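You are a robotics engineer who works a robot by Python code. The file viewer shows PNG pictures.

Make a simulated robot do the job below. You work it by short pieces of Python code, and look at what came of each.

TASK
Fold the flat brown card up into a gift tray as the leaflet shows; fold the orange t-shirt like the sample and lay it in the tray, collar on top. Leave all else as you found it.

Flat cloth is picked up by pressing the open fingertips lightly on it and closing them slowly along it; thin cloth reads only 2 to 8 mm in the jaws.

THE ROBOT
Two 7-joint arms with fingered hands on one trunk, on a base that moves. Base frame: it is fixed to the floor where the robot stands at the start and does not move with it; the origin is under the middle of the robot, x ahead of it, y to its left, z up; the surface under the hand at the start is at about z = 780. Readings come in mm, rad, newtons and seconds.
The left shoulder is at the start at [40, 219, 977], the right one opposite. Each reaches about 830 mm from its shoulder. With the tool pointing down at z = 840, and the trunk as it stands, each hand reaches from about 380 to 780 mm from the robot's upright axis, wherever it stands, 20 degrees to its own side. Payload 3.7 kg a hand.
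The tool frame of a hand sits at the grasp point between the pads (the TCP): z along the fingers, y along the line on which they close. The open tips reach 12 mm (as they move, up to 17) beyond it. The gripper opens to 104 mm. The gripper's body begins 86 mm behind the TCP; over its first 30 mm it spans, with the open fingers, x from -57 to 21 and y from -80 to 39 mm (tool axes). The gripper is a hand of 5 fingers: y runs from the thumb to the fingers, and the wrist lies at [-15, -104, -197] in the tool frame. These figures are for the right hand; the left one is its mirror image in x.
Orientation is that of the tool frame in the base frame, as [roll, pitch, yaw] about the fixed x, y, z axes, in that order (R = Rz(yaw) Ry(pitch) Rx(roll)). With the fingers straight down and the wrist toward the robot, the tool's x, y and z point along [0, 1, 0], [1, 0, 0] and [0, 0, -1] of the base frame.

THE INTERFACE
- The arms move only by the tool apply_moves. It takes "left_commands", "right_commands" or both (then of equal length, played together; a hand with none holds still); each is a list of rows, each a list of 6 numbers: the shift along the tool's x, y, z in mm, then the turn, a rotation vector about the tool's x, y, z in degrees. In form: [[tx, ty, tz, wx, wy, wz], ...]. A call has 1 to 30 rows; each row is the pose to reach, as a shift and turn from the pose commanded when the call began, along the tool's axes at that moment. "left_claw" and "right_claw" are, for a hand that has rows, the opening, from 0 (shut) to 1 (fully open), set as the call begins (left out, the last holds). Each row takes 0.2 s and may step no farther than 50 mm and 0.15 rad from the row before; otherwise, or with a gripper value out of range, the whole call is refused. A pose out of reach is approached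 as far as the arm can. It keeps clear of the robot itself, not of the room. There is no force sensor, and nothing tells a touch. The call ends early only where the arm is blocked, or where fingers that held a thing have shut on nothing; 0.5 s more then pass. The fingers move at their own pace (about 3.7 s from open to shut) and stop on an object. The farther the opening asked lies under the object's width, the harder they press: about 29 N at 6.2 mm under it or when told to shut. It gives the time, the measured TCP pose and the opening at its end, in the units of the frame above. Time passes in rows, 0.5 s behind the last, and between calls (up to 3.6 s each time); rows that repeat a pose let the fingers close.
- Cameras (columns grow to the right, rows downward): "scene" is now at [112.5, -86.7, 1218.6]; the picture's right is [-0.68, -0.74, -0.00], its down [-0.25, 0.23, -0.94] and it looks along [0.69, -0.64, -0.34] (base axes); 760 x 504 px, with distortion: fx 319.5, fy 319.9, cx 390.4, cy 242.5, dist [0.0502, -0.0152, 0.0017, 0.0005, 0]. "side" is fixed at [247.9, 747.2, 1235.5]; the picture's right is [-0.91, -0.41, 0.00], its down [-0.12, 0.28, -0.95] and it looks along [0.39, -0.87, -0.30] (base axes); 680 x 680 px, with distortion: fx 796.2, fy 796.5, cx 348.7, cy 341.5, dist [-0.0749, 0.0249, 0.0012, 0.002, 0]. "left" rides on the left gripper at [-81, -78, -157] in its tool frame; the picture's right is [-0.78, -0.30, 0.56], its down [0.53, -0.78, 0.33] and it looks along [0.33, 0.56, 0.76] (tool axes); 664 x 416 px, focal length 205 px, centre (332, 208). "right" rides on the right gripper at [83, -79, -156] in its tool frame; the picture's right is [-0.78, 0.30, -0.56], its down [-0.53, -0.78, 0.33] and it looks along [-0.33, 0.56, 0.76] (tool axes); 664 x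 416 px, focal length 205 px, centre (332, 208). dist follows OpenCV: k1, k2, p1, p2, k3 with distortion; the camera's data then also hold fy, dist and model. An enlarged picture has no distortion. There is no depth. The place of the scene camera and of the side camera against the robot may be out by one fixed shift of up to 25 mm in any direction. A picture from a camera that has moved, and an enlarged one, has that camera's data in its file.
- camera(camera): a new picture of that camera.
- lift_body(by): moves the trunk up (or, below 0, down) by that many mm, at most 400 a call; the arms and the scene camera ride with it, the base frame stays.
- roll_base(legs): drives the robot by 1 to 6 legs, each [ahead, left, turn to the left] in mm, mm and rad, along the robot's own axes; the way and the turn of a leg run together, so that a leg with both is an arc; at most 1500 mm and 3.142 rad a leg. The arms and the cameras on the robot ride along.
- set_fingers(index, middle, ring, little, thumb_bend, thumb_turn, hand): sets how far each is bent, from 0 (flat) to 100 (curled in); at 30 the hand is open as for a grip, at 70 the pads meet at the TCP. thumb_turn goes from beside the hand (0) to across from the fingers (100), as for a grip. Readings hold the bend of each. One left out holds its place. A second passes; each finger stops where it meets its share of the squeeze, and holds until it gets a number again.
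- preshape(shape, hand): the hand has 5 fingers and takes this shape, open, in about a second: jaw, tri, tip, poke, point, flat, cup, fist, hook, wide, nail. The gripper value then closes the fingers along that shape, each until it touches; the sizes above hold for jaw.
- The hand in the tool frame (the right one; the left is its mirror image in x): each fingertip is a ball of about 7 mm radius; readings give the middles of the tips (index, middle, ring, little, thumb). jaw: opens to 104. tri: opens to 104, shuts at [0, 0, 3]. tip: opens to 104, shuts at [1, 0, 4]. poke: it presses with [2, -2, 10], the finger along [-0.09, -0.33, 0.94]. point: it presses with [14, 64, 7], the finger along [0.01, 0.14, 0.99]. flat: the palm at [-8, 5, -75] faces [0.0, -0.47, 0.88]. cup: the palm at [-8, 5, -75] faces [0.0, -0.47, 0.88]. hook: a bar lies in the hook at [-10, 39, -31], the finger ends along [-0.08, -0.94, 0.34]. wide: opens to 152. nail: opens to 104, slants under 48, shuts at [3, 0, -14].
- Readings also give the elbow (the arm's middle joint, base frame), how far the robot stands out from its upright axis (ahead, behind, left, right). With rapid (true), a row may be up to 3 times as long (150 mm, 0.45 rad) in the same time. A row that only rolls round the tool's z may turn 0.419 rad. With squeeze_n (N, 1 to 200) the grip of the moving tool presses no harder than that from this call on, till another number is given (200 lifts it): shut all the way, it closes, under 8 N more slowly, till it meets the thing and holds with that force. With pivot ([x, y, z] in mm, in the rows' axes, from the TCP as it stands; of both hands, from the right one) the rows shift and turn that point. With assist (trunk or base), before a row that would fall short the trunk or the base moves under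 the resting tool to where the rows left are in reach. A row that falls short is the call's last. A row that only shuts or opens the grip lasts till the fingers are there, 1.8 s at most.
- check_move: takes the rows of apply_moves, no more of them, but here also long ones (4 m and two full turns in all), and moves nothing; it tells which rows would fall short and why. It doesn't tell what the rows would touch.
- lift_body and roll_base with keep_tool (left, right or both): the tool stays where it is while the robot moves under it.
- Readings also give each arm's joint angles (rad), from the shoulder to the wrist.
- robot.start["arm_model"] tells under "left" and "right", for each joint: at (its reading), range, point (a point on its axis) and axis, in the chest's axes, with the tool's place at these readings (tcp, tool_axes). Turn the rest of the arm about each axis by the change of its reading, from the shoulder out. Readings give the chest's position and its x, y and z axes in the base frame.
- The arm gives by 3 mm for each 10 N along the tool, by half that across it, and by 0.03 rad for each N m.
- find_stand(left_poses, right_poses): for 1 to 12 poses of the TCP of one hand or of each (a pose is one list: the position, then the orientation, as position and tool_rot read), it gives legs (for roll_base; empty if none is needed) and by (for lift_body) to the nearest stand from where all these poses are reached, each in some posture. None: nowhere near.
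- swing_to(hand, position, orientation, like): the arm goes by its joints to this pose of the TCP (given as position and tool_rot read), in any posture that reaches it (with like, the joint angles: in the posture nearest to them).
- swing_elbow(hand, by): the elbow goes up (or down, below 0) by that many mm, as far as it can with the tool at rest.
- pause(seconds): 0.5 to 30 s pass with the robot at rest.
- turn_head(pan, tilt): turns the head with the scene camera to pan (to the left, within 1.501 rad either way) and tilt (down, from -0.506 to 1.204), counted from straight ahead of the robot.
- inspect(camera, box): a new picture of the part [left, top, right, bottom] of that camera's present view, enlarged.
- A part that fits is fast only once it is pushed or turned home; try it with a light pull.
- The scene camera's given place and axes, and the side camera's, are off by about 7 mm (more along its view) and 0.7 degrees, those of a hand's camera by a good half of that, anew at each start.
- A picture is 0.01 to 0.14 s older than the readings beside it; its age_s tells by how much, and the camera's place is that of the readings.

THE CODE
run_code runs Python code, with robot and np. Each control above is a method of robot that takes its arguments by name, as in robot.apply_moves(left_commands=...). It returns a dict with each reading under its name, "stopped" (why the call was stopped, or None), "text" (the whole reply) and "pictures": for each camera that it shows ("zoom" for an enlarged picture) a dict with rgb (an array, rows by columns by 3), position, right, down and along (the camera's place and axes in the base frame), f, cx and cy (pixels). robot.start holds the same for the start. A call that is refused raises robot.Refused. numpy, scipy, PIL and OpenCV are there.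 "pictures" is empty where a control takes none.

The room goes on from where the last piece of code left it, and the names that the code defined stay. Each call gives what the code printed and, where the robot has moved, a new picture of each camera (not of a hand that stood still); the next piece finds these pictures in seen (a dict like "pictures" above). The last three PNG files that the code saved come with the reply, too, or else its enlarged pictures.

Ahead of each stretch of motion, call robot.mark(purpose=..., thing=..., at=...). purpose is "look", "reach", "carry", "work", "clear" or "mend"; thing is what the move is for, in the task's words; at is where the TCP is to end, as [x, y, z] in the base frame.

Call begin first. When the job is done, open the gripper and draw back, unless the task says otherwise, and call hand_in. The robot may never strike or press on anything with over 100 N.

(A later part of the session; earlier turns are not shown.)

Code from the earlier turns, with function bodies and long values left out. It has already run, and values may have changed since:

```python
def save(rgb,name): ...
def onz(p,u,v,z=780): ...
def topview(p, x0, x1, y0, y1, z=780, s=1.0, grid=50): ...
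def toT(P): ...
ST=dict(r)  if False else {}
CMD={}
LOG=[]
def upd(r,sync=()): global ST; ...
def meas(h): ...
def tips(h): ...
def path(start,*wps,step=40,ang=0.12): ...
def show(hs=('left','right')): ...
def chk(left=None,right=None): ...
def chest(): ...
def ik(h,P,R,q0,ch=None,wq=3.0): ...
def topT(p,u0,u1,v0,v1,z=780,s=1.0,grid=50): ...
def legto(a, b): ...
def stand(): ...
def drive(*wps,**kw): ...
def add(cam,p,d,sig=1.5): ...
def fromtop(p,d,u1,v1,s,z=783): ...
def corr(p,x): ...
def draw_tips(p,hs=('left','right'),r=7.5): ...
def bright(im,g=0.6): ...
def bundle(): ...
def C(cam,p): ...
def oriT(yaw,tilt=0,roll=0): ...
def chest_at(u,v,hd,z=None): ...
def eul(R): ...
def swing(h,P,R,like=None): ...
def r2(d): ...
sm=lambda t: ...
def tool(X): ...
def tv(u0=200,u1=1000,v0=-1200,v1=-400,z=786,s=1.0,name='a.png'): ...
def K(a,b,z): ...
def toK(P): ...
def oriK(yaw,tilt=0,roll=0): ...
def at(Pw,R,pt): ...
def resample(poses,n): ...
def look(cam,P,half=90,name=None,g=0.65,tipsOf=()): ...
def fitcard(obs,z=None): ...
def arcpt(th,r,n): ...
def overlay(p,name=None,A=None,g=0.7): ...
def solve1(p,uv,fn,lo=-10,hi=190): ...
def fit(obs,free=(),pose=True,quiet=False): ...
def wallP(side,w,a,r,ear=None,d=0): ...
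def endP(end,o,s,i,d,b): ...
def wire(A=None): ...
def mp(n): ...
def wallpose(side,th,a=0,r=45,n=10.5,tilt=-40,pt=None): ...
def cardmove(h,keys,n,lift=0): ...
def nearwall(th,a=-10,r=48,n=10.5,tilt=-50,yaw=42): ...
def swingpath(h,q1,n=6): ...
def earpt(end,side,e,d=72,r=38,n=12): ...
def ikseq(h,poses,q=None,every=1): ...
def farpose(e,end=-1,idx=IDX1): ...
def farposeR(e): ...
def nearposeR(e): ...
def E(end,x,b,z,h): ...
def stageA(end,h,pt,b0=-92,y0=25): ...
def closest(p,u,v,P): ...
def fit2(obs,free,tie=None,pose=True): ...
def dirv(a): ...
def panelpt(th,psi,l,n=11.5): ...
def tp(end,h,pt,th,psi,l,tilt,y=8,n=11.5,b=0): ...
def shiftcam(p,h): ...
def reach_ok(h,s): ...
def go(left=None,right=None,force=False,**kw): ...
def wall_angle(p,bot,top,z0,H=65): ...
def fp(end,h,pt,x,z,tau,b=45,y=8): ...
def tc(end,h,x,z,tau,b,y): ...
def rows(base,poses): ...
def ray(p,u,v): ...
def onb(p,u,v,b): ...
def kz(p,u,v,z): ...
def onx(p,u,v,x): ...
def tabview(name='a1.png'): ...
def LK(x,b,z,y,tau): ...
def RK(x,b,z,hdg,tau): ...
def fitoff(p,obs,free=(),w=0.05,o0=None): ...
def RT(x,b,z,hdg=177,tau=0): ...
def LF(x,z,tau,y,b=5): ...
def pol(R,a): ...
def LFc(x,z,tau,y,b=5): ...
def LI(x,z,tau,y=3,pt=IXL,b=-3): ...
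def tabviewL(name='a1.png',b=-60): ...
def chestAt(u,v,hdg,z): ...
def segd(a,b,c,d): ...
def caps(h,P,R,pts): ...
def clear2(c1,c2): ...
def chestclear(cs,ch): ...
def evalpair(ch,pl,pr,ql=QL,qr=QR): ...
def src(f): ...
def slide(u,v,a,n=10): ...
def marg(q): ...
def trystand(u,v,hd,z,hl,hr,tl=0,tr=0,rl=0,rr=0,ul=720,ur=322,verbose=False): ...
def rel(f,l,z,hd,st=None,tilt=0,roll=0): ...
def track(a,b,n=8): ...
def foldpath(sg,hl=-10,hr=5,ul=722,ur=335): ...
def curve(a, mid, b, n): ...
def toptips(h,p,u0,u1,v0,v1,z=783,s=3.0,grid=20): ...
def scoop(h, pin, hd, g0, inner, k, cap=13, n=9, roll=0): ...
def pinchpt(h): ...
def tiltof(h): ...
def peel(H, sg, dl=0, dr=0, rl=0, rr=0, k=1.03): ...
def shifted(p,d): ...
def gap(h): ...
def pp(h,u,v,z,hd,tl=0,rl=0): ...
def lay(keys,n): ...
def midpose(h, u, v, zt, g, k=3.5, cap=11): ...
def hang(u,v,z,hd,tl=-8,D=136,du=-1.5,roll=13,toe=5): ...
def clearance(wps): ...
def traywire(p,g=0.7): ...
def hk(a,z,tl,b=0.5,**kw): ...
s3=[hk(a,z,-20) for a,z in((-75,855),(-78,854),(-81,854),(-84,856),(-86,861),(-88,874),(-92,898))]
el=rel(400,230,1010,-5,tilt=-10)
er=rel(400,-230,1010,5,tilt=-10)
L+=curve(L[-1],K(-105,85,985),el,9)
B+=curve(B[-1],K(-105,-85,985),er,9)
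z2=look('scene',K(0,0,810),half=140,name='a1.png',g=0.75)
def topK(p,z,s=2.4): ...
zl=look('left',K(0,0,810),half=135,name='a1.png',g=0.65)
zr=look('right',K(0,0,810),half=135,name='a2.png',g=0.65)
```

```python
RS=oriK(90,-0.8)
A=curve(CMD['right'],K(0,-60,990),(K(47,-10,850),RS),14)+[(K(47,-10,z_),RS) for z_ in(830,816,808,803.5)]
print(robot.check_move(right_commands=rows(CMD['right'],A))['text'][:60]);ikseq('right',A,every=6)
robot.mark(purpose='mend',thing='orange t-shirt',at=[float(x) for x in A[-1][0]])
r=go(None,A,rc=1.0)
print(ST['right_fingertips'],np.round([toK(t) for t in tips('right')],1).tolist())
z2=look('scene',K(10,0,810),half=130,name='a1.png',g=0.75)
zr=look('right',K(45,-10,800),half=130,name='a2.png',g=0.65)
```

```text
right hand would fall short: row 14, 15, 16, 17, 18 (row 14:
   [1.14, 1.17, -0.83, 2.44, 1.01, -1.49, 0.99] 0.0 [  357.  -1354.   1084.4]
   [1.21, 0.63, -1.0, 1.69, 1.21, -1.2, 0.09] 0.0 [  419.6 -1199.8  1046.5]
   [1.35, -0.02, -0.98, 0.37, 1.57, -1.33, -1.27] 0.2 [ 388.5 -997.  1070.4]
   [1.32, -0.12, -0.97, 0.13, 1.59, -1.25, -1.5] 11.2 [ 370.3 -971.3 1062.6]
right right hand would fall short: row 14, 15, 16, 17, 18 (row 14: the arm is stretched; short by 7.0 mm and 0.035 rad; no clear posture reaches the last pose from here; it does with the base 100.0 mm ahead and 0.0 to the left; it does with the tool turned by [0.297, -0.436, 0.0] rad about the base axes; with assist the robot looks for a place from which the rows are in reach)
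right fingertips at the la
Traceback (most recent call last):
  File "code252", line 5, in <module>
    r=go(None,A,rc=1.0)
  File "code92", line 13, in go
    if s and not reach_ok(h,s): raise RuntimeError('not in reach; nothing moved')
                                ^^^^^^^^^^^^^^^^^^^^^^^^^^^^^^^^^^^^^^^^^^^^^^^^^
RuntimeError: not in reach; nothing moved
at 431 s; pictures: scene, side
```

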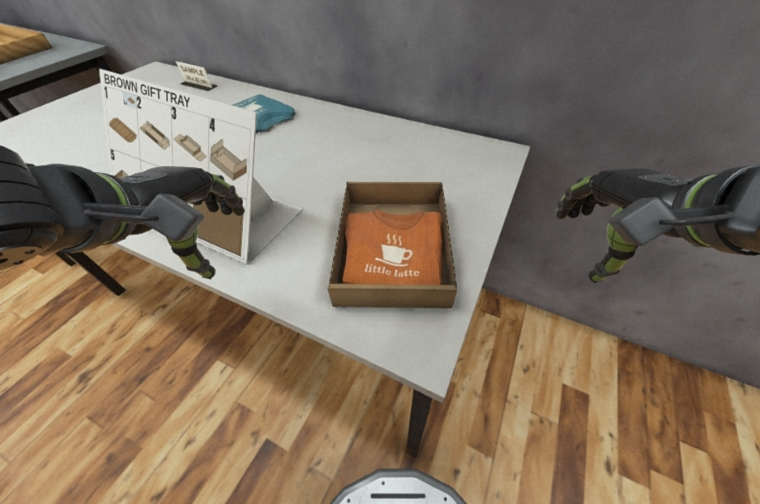

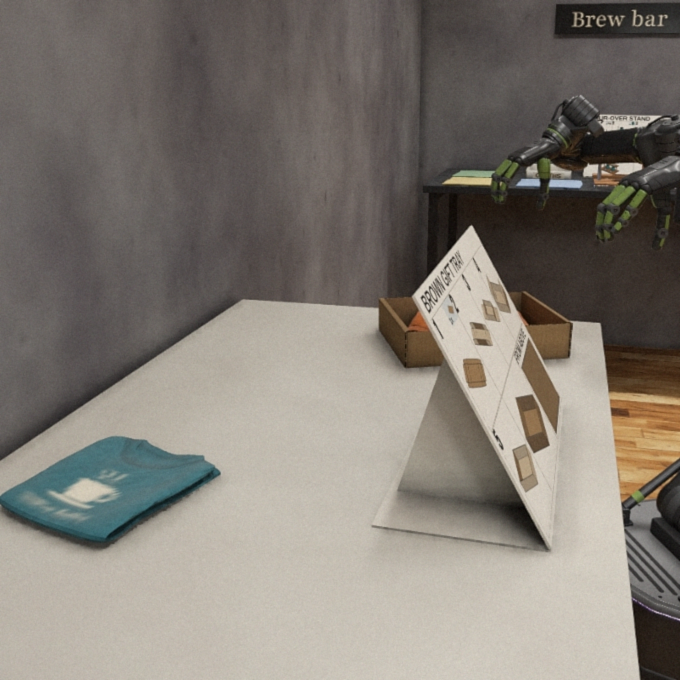

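```python
RS=oriK(84,-1.0,-10)
A=curve(CMD['right'],K(0,-60,990),(K(50,-10,850),RS),14)+[(K(50,-10,z_),RS) for z_ in(830,816,808,803.5)]
print(robot.check_move(right_commands=rows(CMD['right'],A))['text'][:60]);ikseq('right',A,every=6)
robot.mark(purpose='mend',thing='orange t-shirt',at=[float(x) for x in A[-1][0]])
r=go(None,A,rc=1.0)
print(ST['right_fingertips'],np.round([toK(t) for t in tips('right')],1).tolist())
z2=look('scene',K(10,0,810),half=130,name='a1.png',g=0.75)
zr=look('right',K(45,-10,800),half=130,name='a2.png',g=0.65)
```

```text
every row is in reach
right fingertips at the last pose, as 
   [1.14, 1.17, -0.84, 2.44, 1.0, -1.49, 1.0] 0.0 [  357.7 -1353.1  1084.2]
   [1.21, 0.65, -1.04, 1.78, 1.07, -1.19, 0.21] 0.0 [  419.  -1204.9  1047.4]
   [1.23, 0.19, -1.06, 0.89, 1.45, -1.12, -0.96] 0.0 [  406.3 -1061.5  1033.5]
   [1.18, 0.1, -1.06, 0.69, 1.48, -1.07, -1.16] 0.0 [  392.  -1038.3  1017.3]
right T [ 562.8 -704.6  803.4] err [ 0.1  0.1 -0.1] rot err [-0.2  0.2  0. ] open 98.1 elbowT [  393.5 -1042.1  1016.9] q [1.18, 0.11, -1.07, 0.7, 1.49, -1.06, -1.16]
[[6.3, 55.2, 3.9], [-11.5, 58.7, 3.4], [-28.5, 60.2, 0.0], [-43.1, 56.5, -19.4], [-0.4, -60.0, 1.9]] [[50.4, 45.6, 799.7], [68.2, 47.2, 803.3], [84.4, 46.8, 809.5], [95.0, 41.5, 831.0], [44.6, -69.7, 800.3]]
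at 435 s; pictures: scene, right, side, a1.png, a2.png
```

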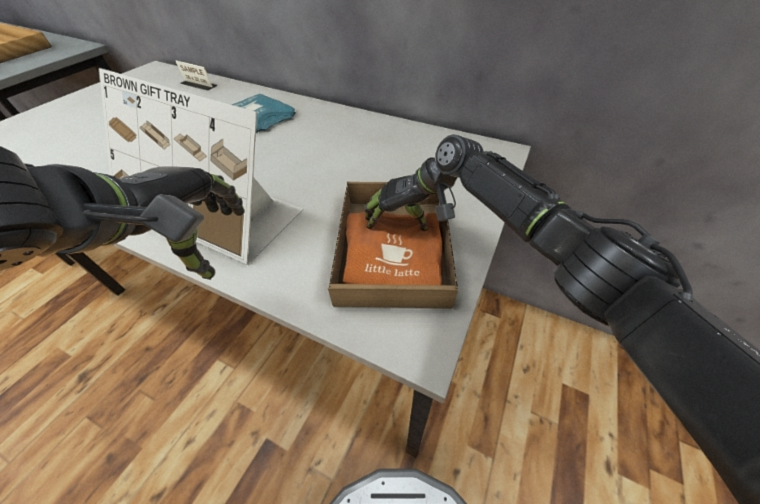

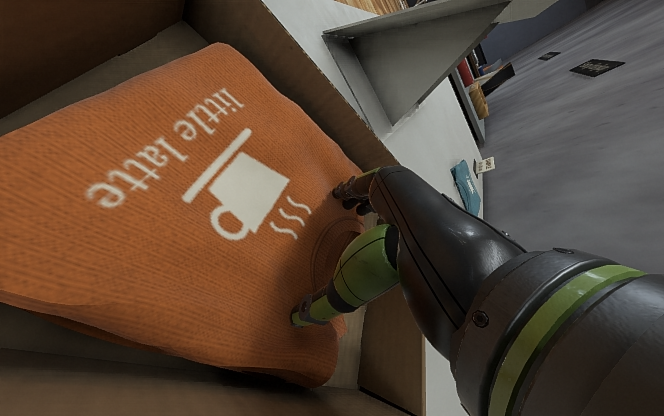

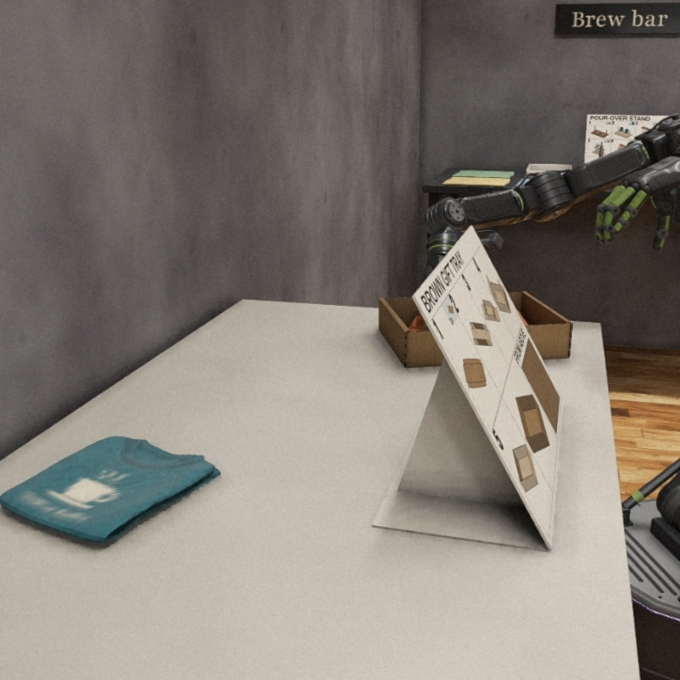

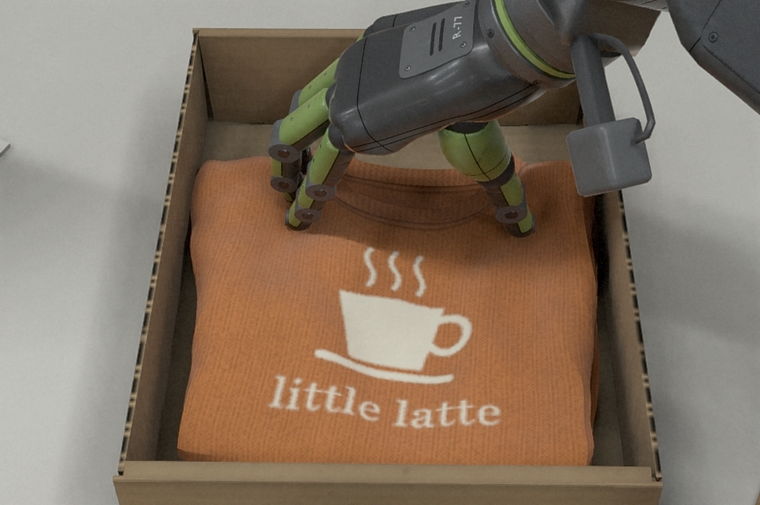

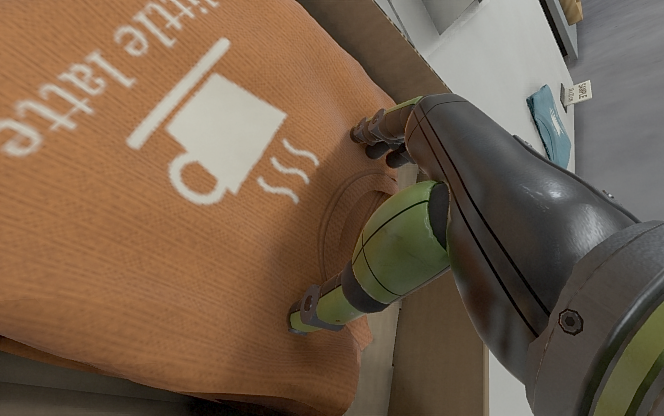

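```python
robot.mark(purpose='mend',thing='orange t-shirt',at=[float(x) for x in K(50,-6,799.5)])
r=go(None,[(K(50,-10,801.5),RS),(K(50,-10,799.5),RS)])
r=go(None,[(K(50,-10+d,799.5),RS) for d in(1,2,3,4)],rc=0.75)
print(ST['right_fingertips'],np.round([toK(t) for t in tips('right')],1).tolist())
z2=look('scene',K(10,0,810),half=130,name='a1.png',g=0.75)
save(bright(topK(z2,812,2.4),0.8),'a2.png')
zr=look('right',K(45,-10,800),half=130,name='a3.png',g=0.65)
```

```text
right T [ 563.8 -704.7  800.9] err [ 1.1 -0.1  1.4] rot err [-0.2  0.2  0. ] open 92.6 elbowT [  392.8 -1040.   1017. ] q [1.18, 0.11, -1.06, 0.69, 1.49, -1.06, -1.17]
right T [ 561.2 -699.3  801.6] err [0.2 1.7 2.1] rot err [-0.4  0.1  0.1] open 40.1 elbowT [  391.2 -1037.   1017. ] q [1.18, 0.09, -1.06, 0.68, 1.49, -1.06, -1.16]
[[5.4, 26.8, 3.2], [-11.5, 29.0, 2.5], [-28.5, 31.1, -0.2], [-43.8, 31.1, -12.3], [0.3, -13.8, -0.7]] [[49.0, 22.7, 798.2], [65.6, 23.1, 801.8], [82.0, 23.3, 807.5], [94.9, 21.6, 822.0], [49.0, -18.2, 801.9]]
at 438 s; pictures: scene, right, side, a1.png, a2.png, a3.png
```

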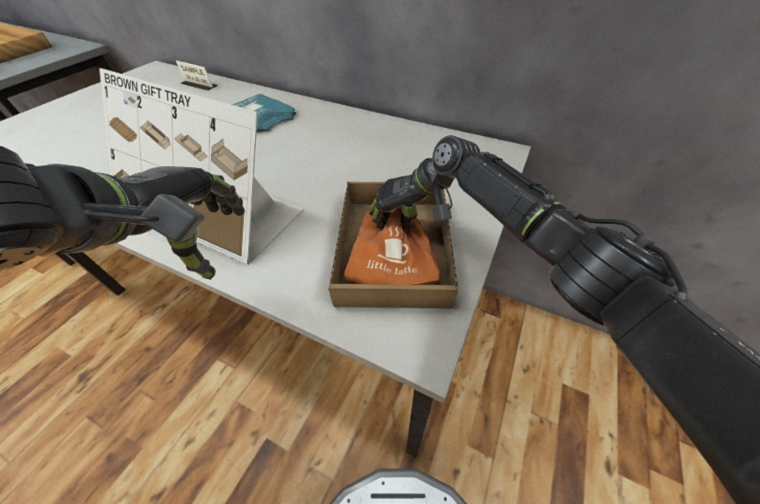

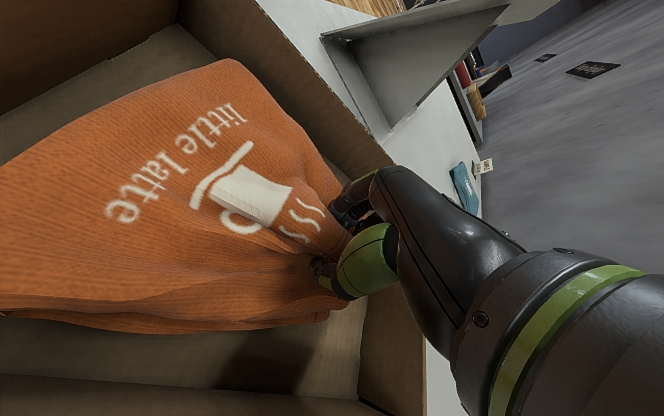

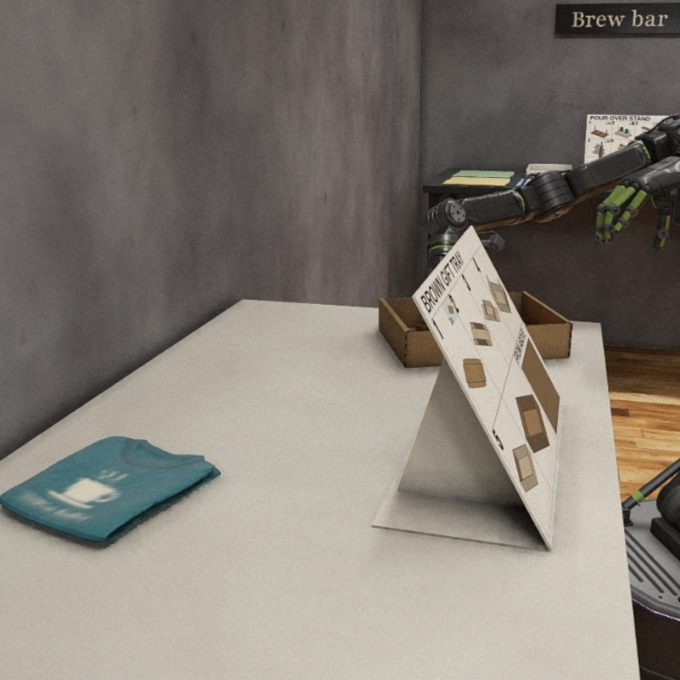

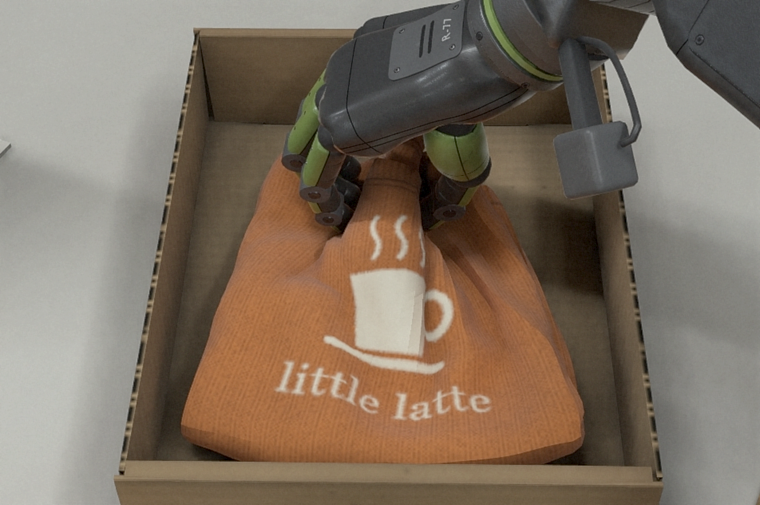

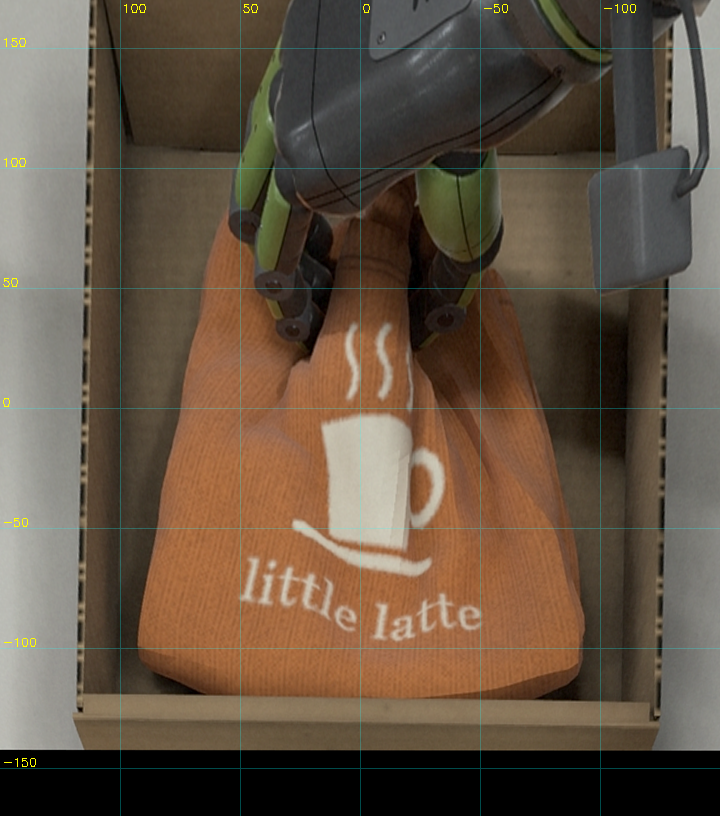

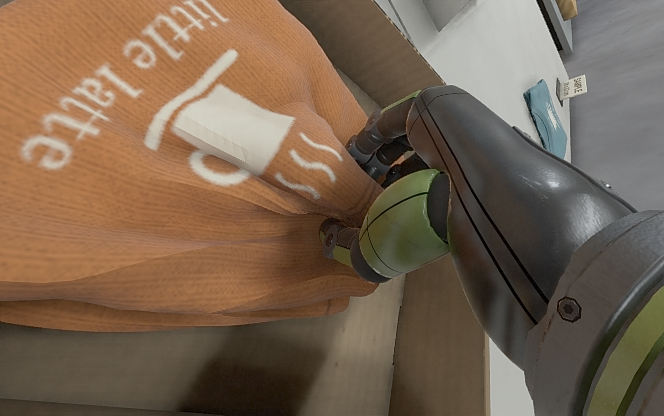

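```python
robot.mark(purpose='mend',thing='orange t-shirt',at=[float(x) for x in K(50,-10,799.8)])
r=go(None,[(K(50,-6-4*i/7,799.8),RS) for i in range(1,8)],rc=0.77)
print(ST['right_fingertips'],np.round([toK(t) for t in tips('right')],1).tolist())
z2=look('scene',K(10,0,810),half=130,name='a1.png',g=0.75)
save(bright(topK(z2,812,2.4),0.8),'a2.png')
zr=look('right',K(45,-10,800),half=130,name='a3.png',g=0.65)
```

```text
right T [ 562.8 -702.8  802.5] err [0.1 1.8 2.7] rot err [-0.3 -0.  -0. ] open 58.8 elbowT [  393.  -1039.   1016.8] q [1.18, 0.1, -1.06, 0.69, 1.49, -1.06, -1.17]
[[5.6, 39.5, 3.6], [-11.3, 36.8, 4.3], [-28.4, 32.0, -0.1], [-42.7, 33.6, -12.2], [-1.2, -34.9, 3.4]] [[50.1, 31.5, 798.9], [66.5, 27.0, 801.1], [82.0, 20.4, 808.3], [94.0, 20.5, 822.7], [49.1, -43.2, 798.6]]
at 441 s; pictures: scene, right, side, a1.png, a2.png, a3.png
```

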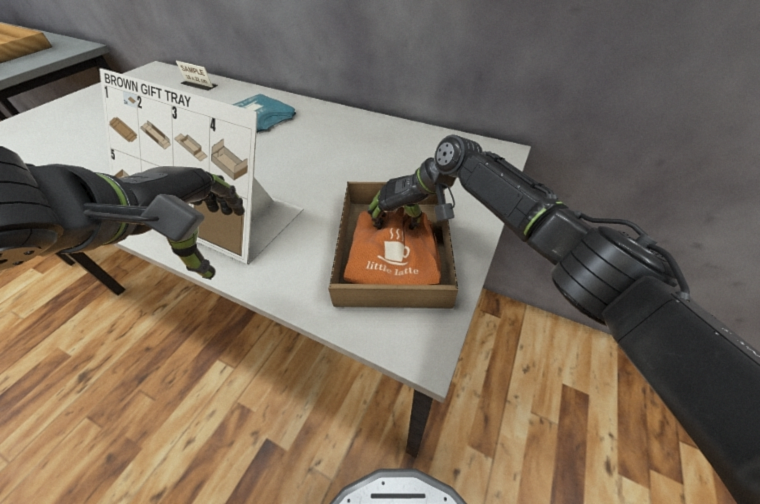

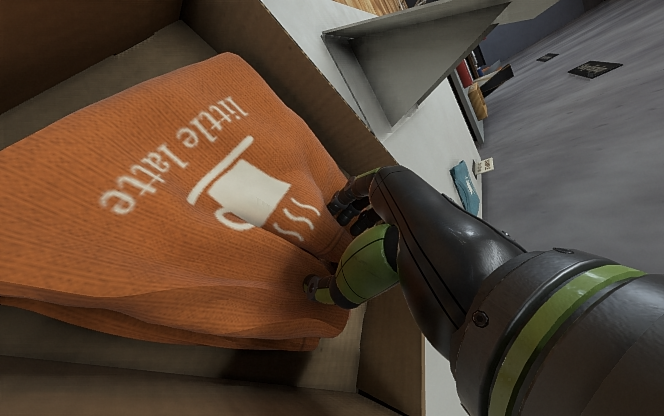

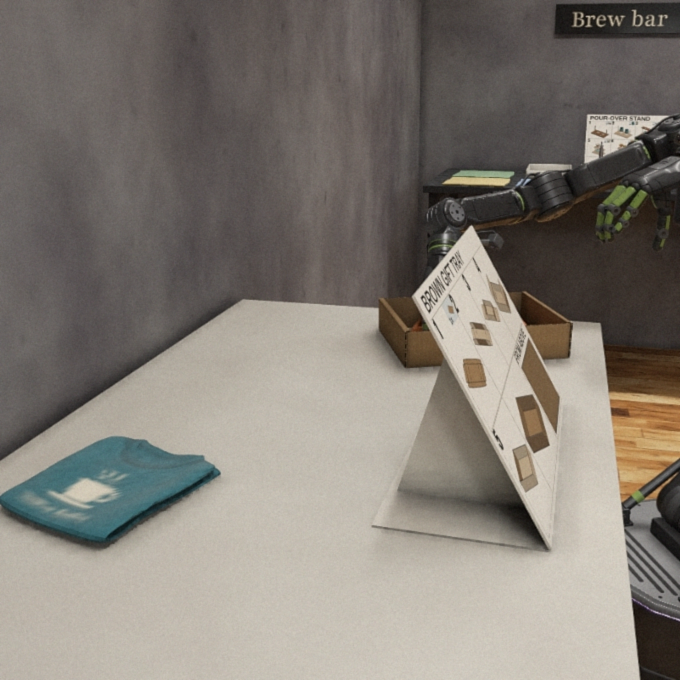

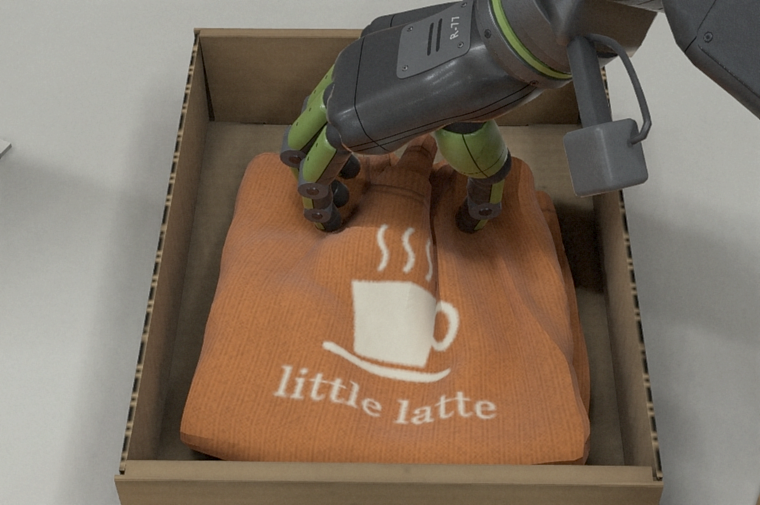

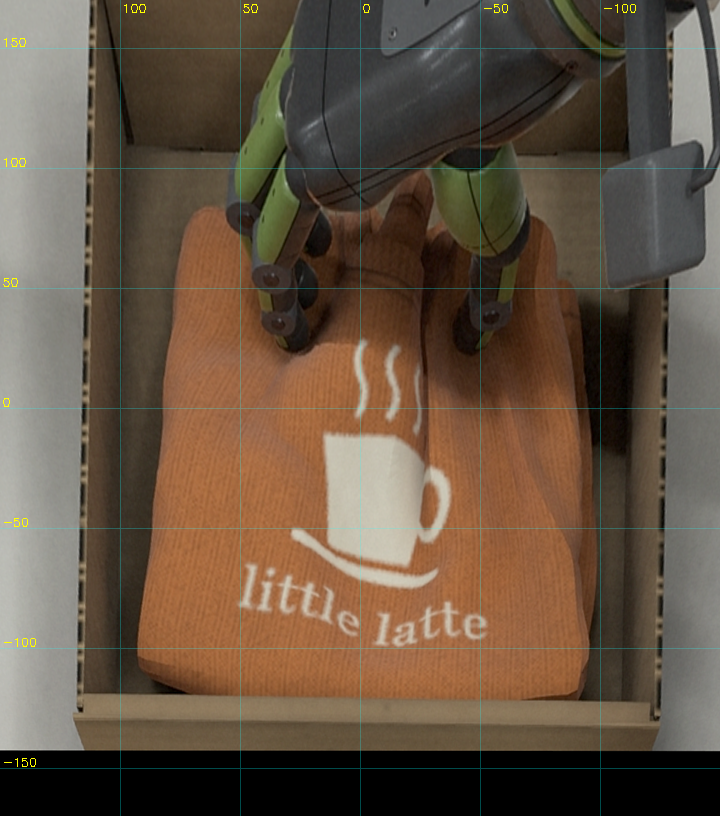

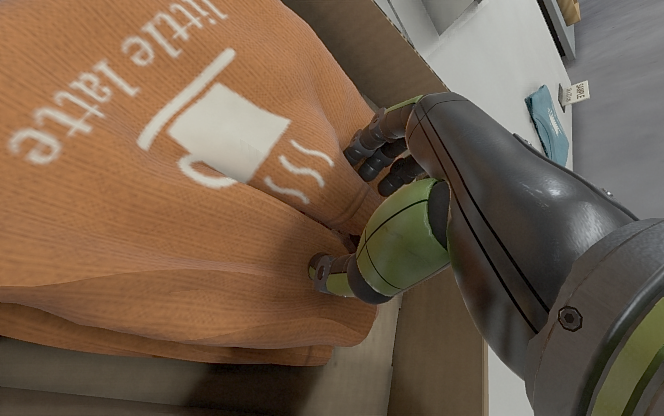

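```python
print(LOG[-1][:1500])
import re
pairs=set()
for t in LOG:
    m=re.search(r'right_bend: (\[.*?\])',t);f=re.search(r'right_fingertips: (\[\[.*?\]\])',t)
    if m and f:
        b=eval(m.group(1));tp=eval(f.group(1))
        if 28<b[0]<50: pairs.add((b[0],round(tp[0][1]),b[4],round(tp[4][1])))
print(sorted(pairs))
```

```text
clock: 440.9
left_position: [347.3, -542.0, 1009.2]
left_tool_rot: [2.965, 0.0, 2.085]
left_opening: 79.8
left_shape: jaw
left_bend: [40.0, 40.0, 40.0, 42.0, 39.0, 99.0]
left_fingertips: [[-6.7, 45.8, 4.4], [9.8, 46.1, 3.6], [27.8, 45.7, 0.6], [42.1, 45.7, -13.9], [0.0, -46.2, 2.8]]
left_joint angles: [1.068, 1.187, -0.735, 2.485, 1.012, -1.541, 1.03]
left_elbow: [-9.0, -450.0, 1078.8]
right_position: [671.1, -600.3, 802.5]
right_tool_rot: [3.119, 0.175, -2.648]
right_opening: 58.8
right_shape: jaw
right_bend: [45.0, 47.0, 51.0, 51.0, 49.0, 100.0]
right_fingertips: [[5.6, 39.5, 3.6], [-11.3, 36.8, 4.3], [-28.4, 32.0, -0.1], [-42.7, 33.6, -12.2], [-1.2, -34.9, 3.4]]
right_joint angles: [1.182, 0.101, -1.061, 0.688, 1.491, -1.063, -1.168]
right_elbow: [559.1, -959.9, 1016.8]
right joints allow a turn about the tool's z of: [2.618, -0.175]
trunk travel left (down, up): [-366.0, 106.0]
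robot x, y, heading: [148.8, -959.0, 0.603]
stands out: [680.0, 360.0, 580.0, 310.0]
chest position: [148.2, -957.9, 1127.9]
chest axes: [[0.8213, 0.5704, -0.0012], [-0.5704, 0.8213, -0.0017], [0.0, 0.0021, 1.0]]
head pan, tilt: [0.0, 0.85]
[(30.0, 58, 30.0, -60), (30.0, 58, 34.0, -60), (30.0, 58, 35.0, -61), (30.0, 58, 35.0, -58), (30.0, 59, 34.0, -59), (30.0, 60, 38.0, -59), (31.0, 58, 34.0, -59), (32.0, 55, 33.0, -60), (40.0, 46, 39.0, -46), (45.0, 39, 48.0, -36), (45.0, 40, 49.0, -35), (46.0, 38, 43.0, -42), (46.0, 38, 46.0, -40), (46.0, 38, 46.0, -39), (46.0, 38, 46.0, -37), (46.0, 38, 47.0, -40), (46.0, 38, 47.0, -39), (46.0, 38, 47.0, -38), (46.0, 39, 47.0, -39), (48.0, 35, 47.0, -37), (48.0, 36, 49.0, -36)]
at 441 s; pictures: none, as the robot has not moved
```

```python
robot.mark(purpose='mend',thing='orange t-shirt',at=[float(x) for x in CMD['right'][0]])
r=upd(robot.set_fingers(index=35,middle=35,ring=35,little=35,thumb_bend=38,hand='right'));show(['right'])
print(ST['right_bend'],ST['right_fingertips'],np.round([toK(t) for t in tips('right')],1).tolist())
z2=look('scene',K(10,0,810),half=130,name='a1.png',g=0.75)
save(bright(topK(z2,812,2.4),0.8),'a2.png')
zr=look('right',K(45,-10,800),half=130,name='a3.png',g=0.65)
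```

```text
right T [ 563.4 -703.9  801.9] err [0.8 0.7 2.1] rot err [-0.2  0.1  0.1] open 84.0 elbowT [  392.4 -1040.8  1017. ] q [1.18, 0.11, -1.06, 0.7, 1.49, -1.06, -1.16]
[36.0, 35.0, 35.0, 35.0, 39.0, 100.0] [[4.0, 50.3, 4.2], [-10.4, 51.3, 4.2], [-27.8, 52.2, -0.3], [-43.7, 51.5, -15.8], [-3.6, -48.0, 3.6]] [[53.1, 40.8, 798.1], [67.3, 40.2, 800.6], [83.7, 39.2, 808.1], [96.5, 36.8, 826.1], [50.1, -57.8, 798.0]]
at 442 s; pictures: scene, right, side, a1.png, a2.png, a3.png
```

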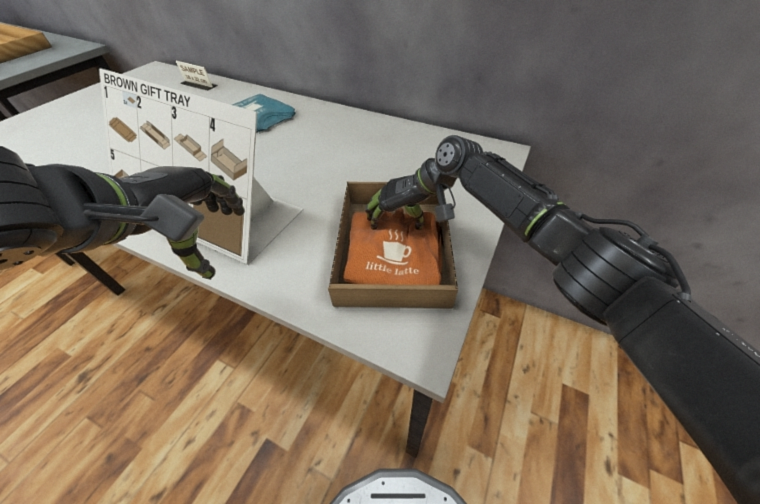

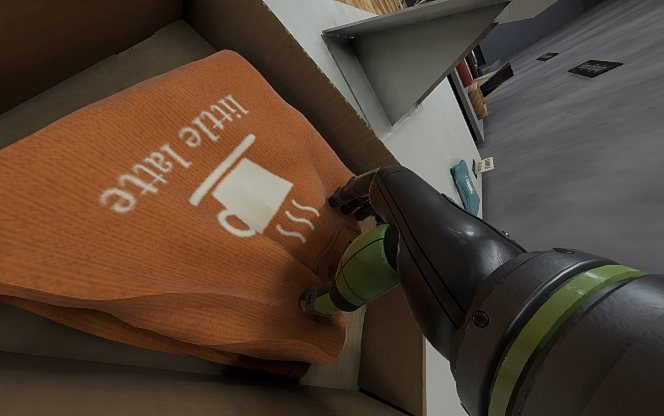

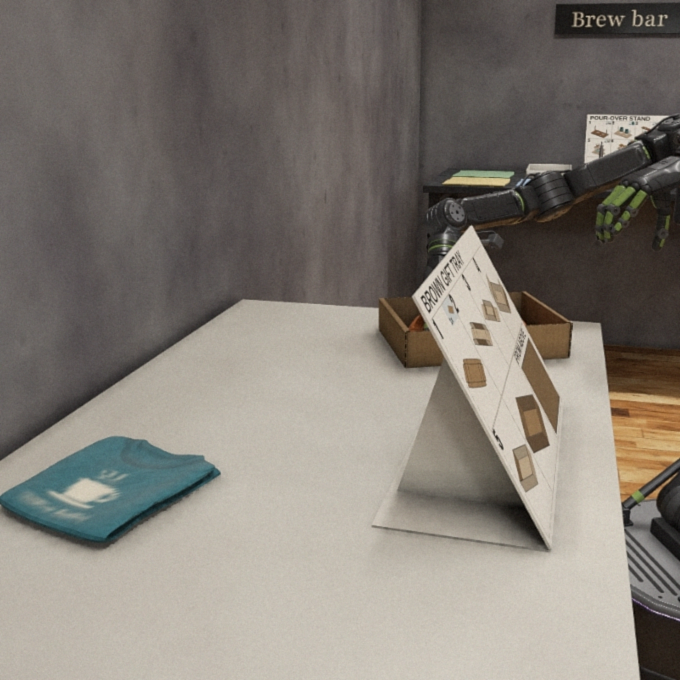

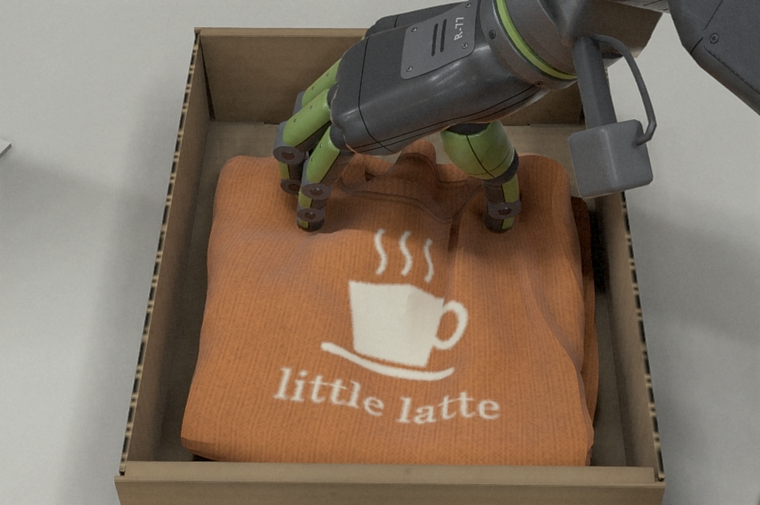

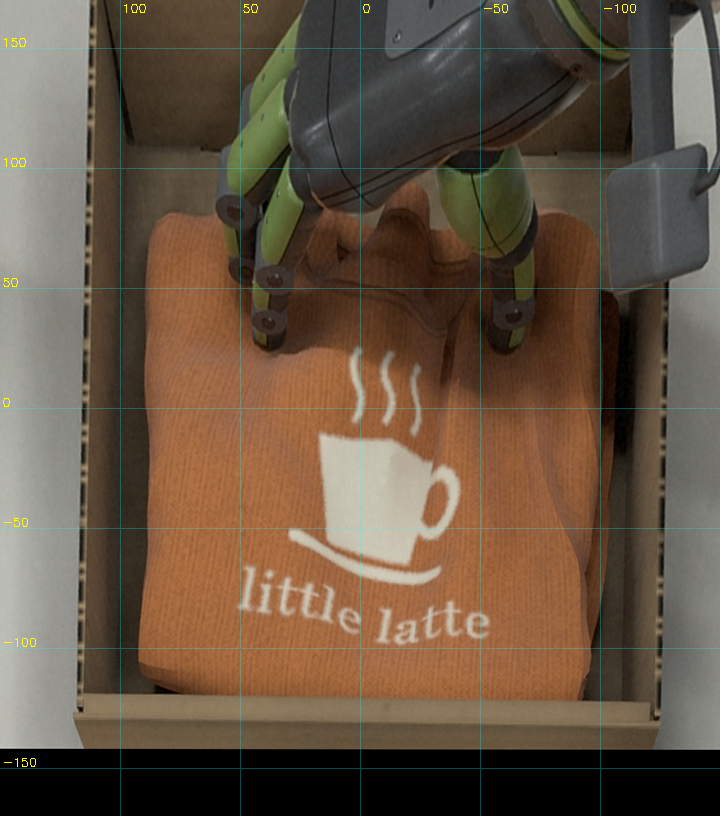

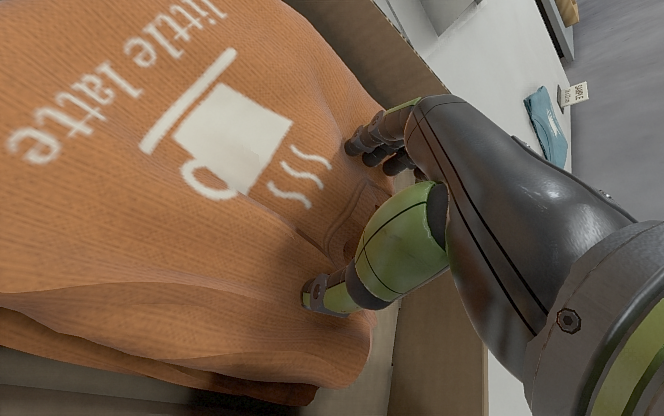

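```python
A=[(K(50,-10,z_),RS) for z_ in(803,809,822,848,880)]
er=rel(400,-230,1010,5,tilt=-10)
A+=curve(A[-1],K(10,-60,1000),er,14)
robot.mark(purpose='clear',thing='orange t-shirt',at=[float(x) for x in A[-1][0]])
r=go(None,A)
z2=look('scene',K(0,0,810),half=130,name='a1.png',g=0.75)
zl=look('left',K(0,0,810),half=135,g=0.65);zr=look('right',K(0,0,810),half=135,g=0.65)
save(np.vstack([bright(zl['rgb'],0.65),bright(zr['rgb'],0.65)]),'a2.png')
save(np.hstack([bright(topK(zl,812,2.0),0.7),bright(topK(z2,812,2.0),0.7),bright(topK(zr,812,2.0),0.7)]),'a3.png')
```

```text
right T [  447.8 -1011.   1009.1] err [-0.4 -1.5 -0.9] rot err [-0.2  0.2 -0.1] open 86.1 elbowT [  344.3 -1372.5  1095. ] q [1.15, 1.24, -0.84, 2.49, 1.02, -1.48, 1.06]
at 446 s; pictures: scene, right, side, a1.png, a2.png, a3.png
```

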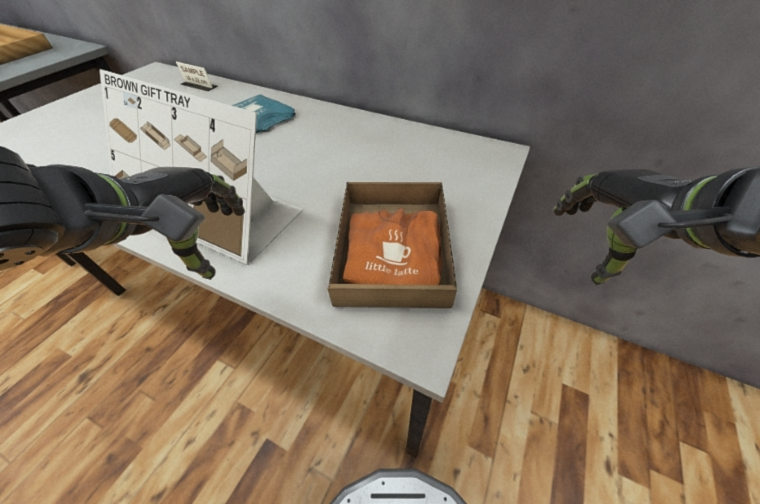

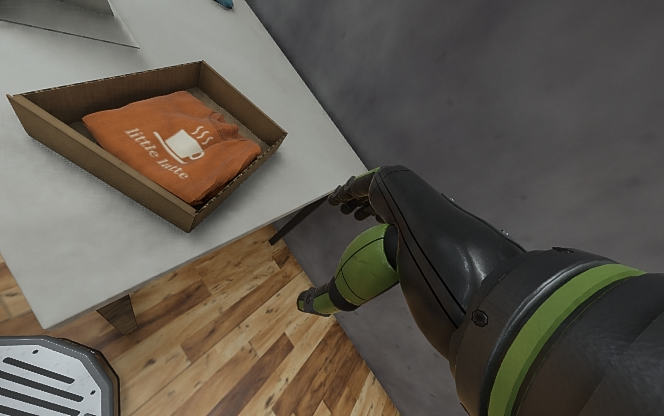

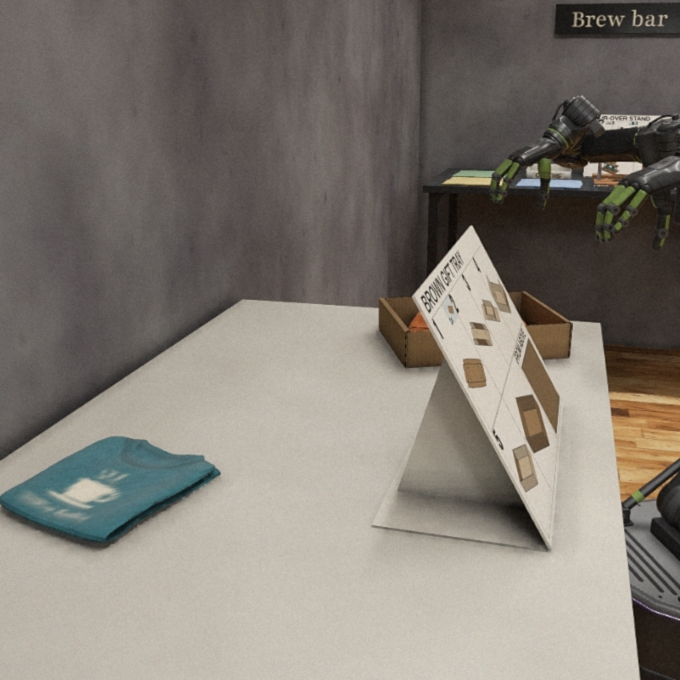

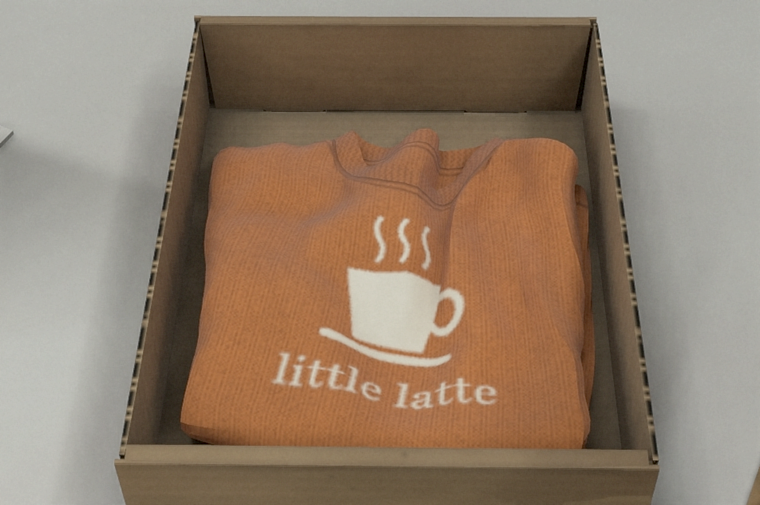

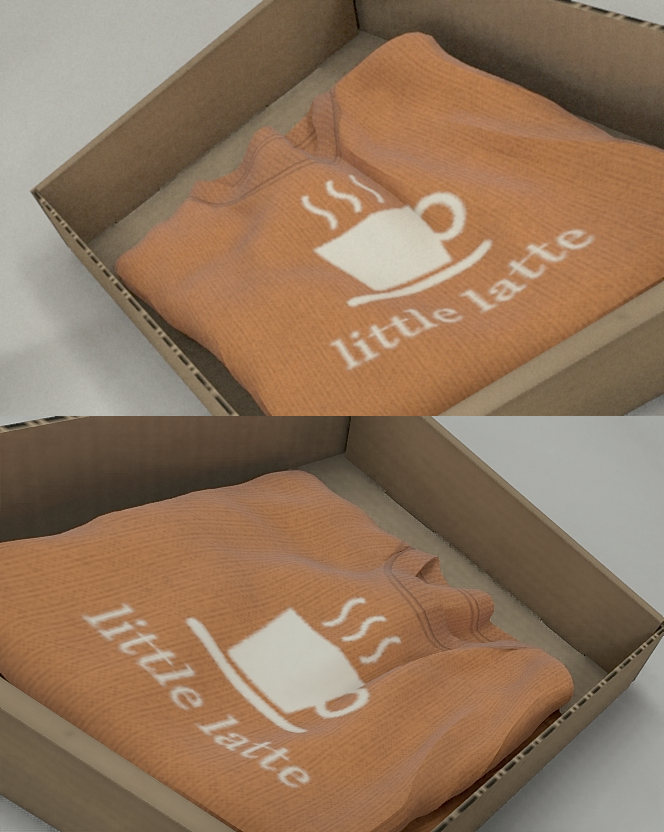

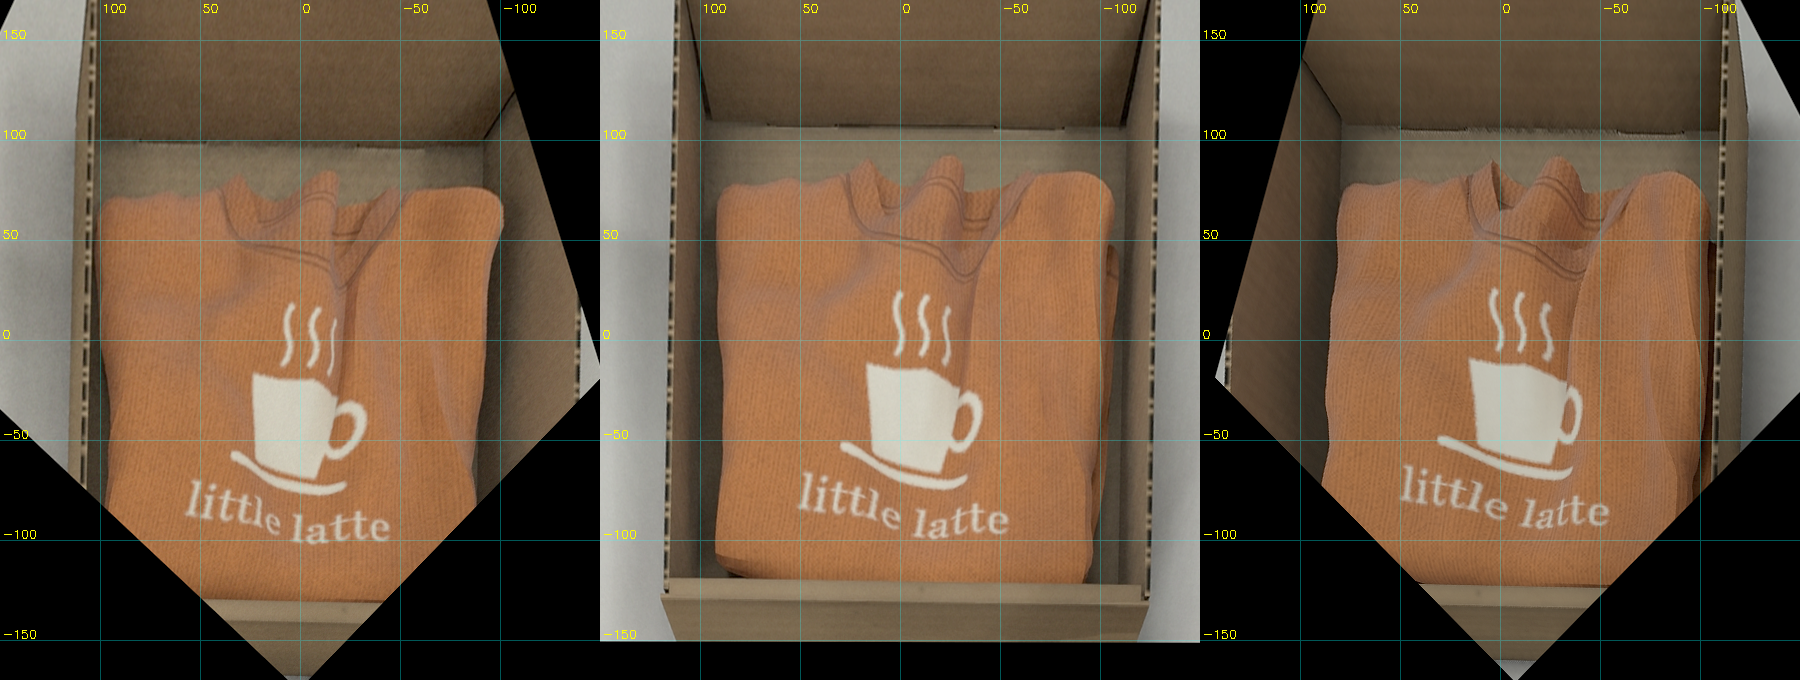

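```python
from PIL import Image
out={}
for c in ["scene","left","right"]:
    r=robot.camera(camera=c)
    p=r["pictures"][c]
    out[c]=p
    Image.fromarray(p["rgb"]).save(f"final_{c}.png")
print(r["text"][:1500])
```

```text
taken
at 446 s; pictures: final_scene.png, final_left.png, final_right.png
```

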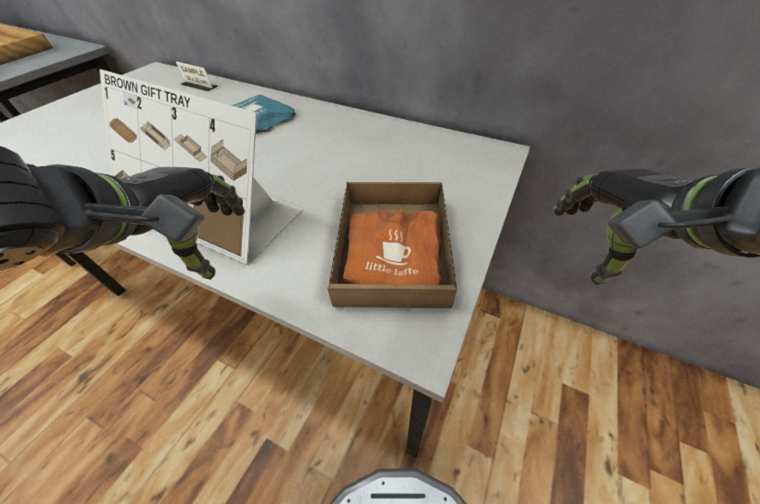

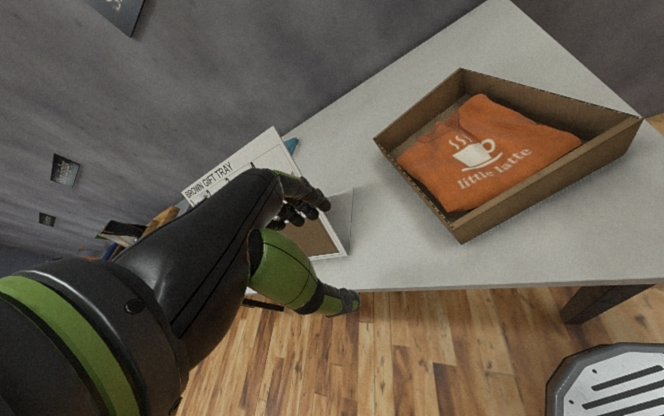

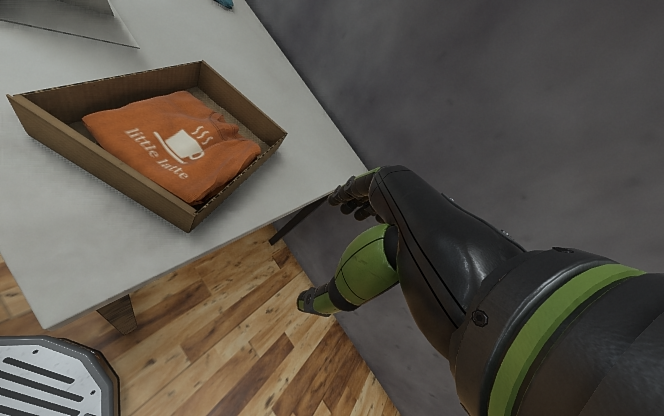

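Request:
hand_in()

```text
Handed in.
```

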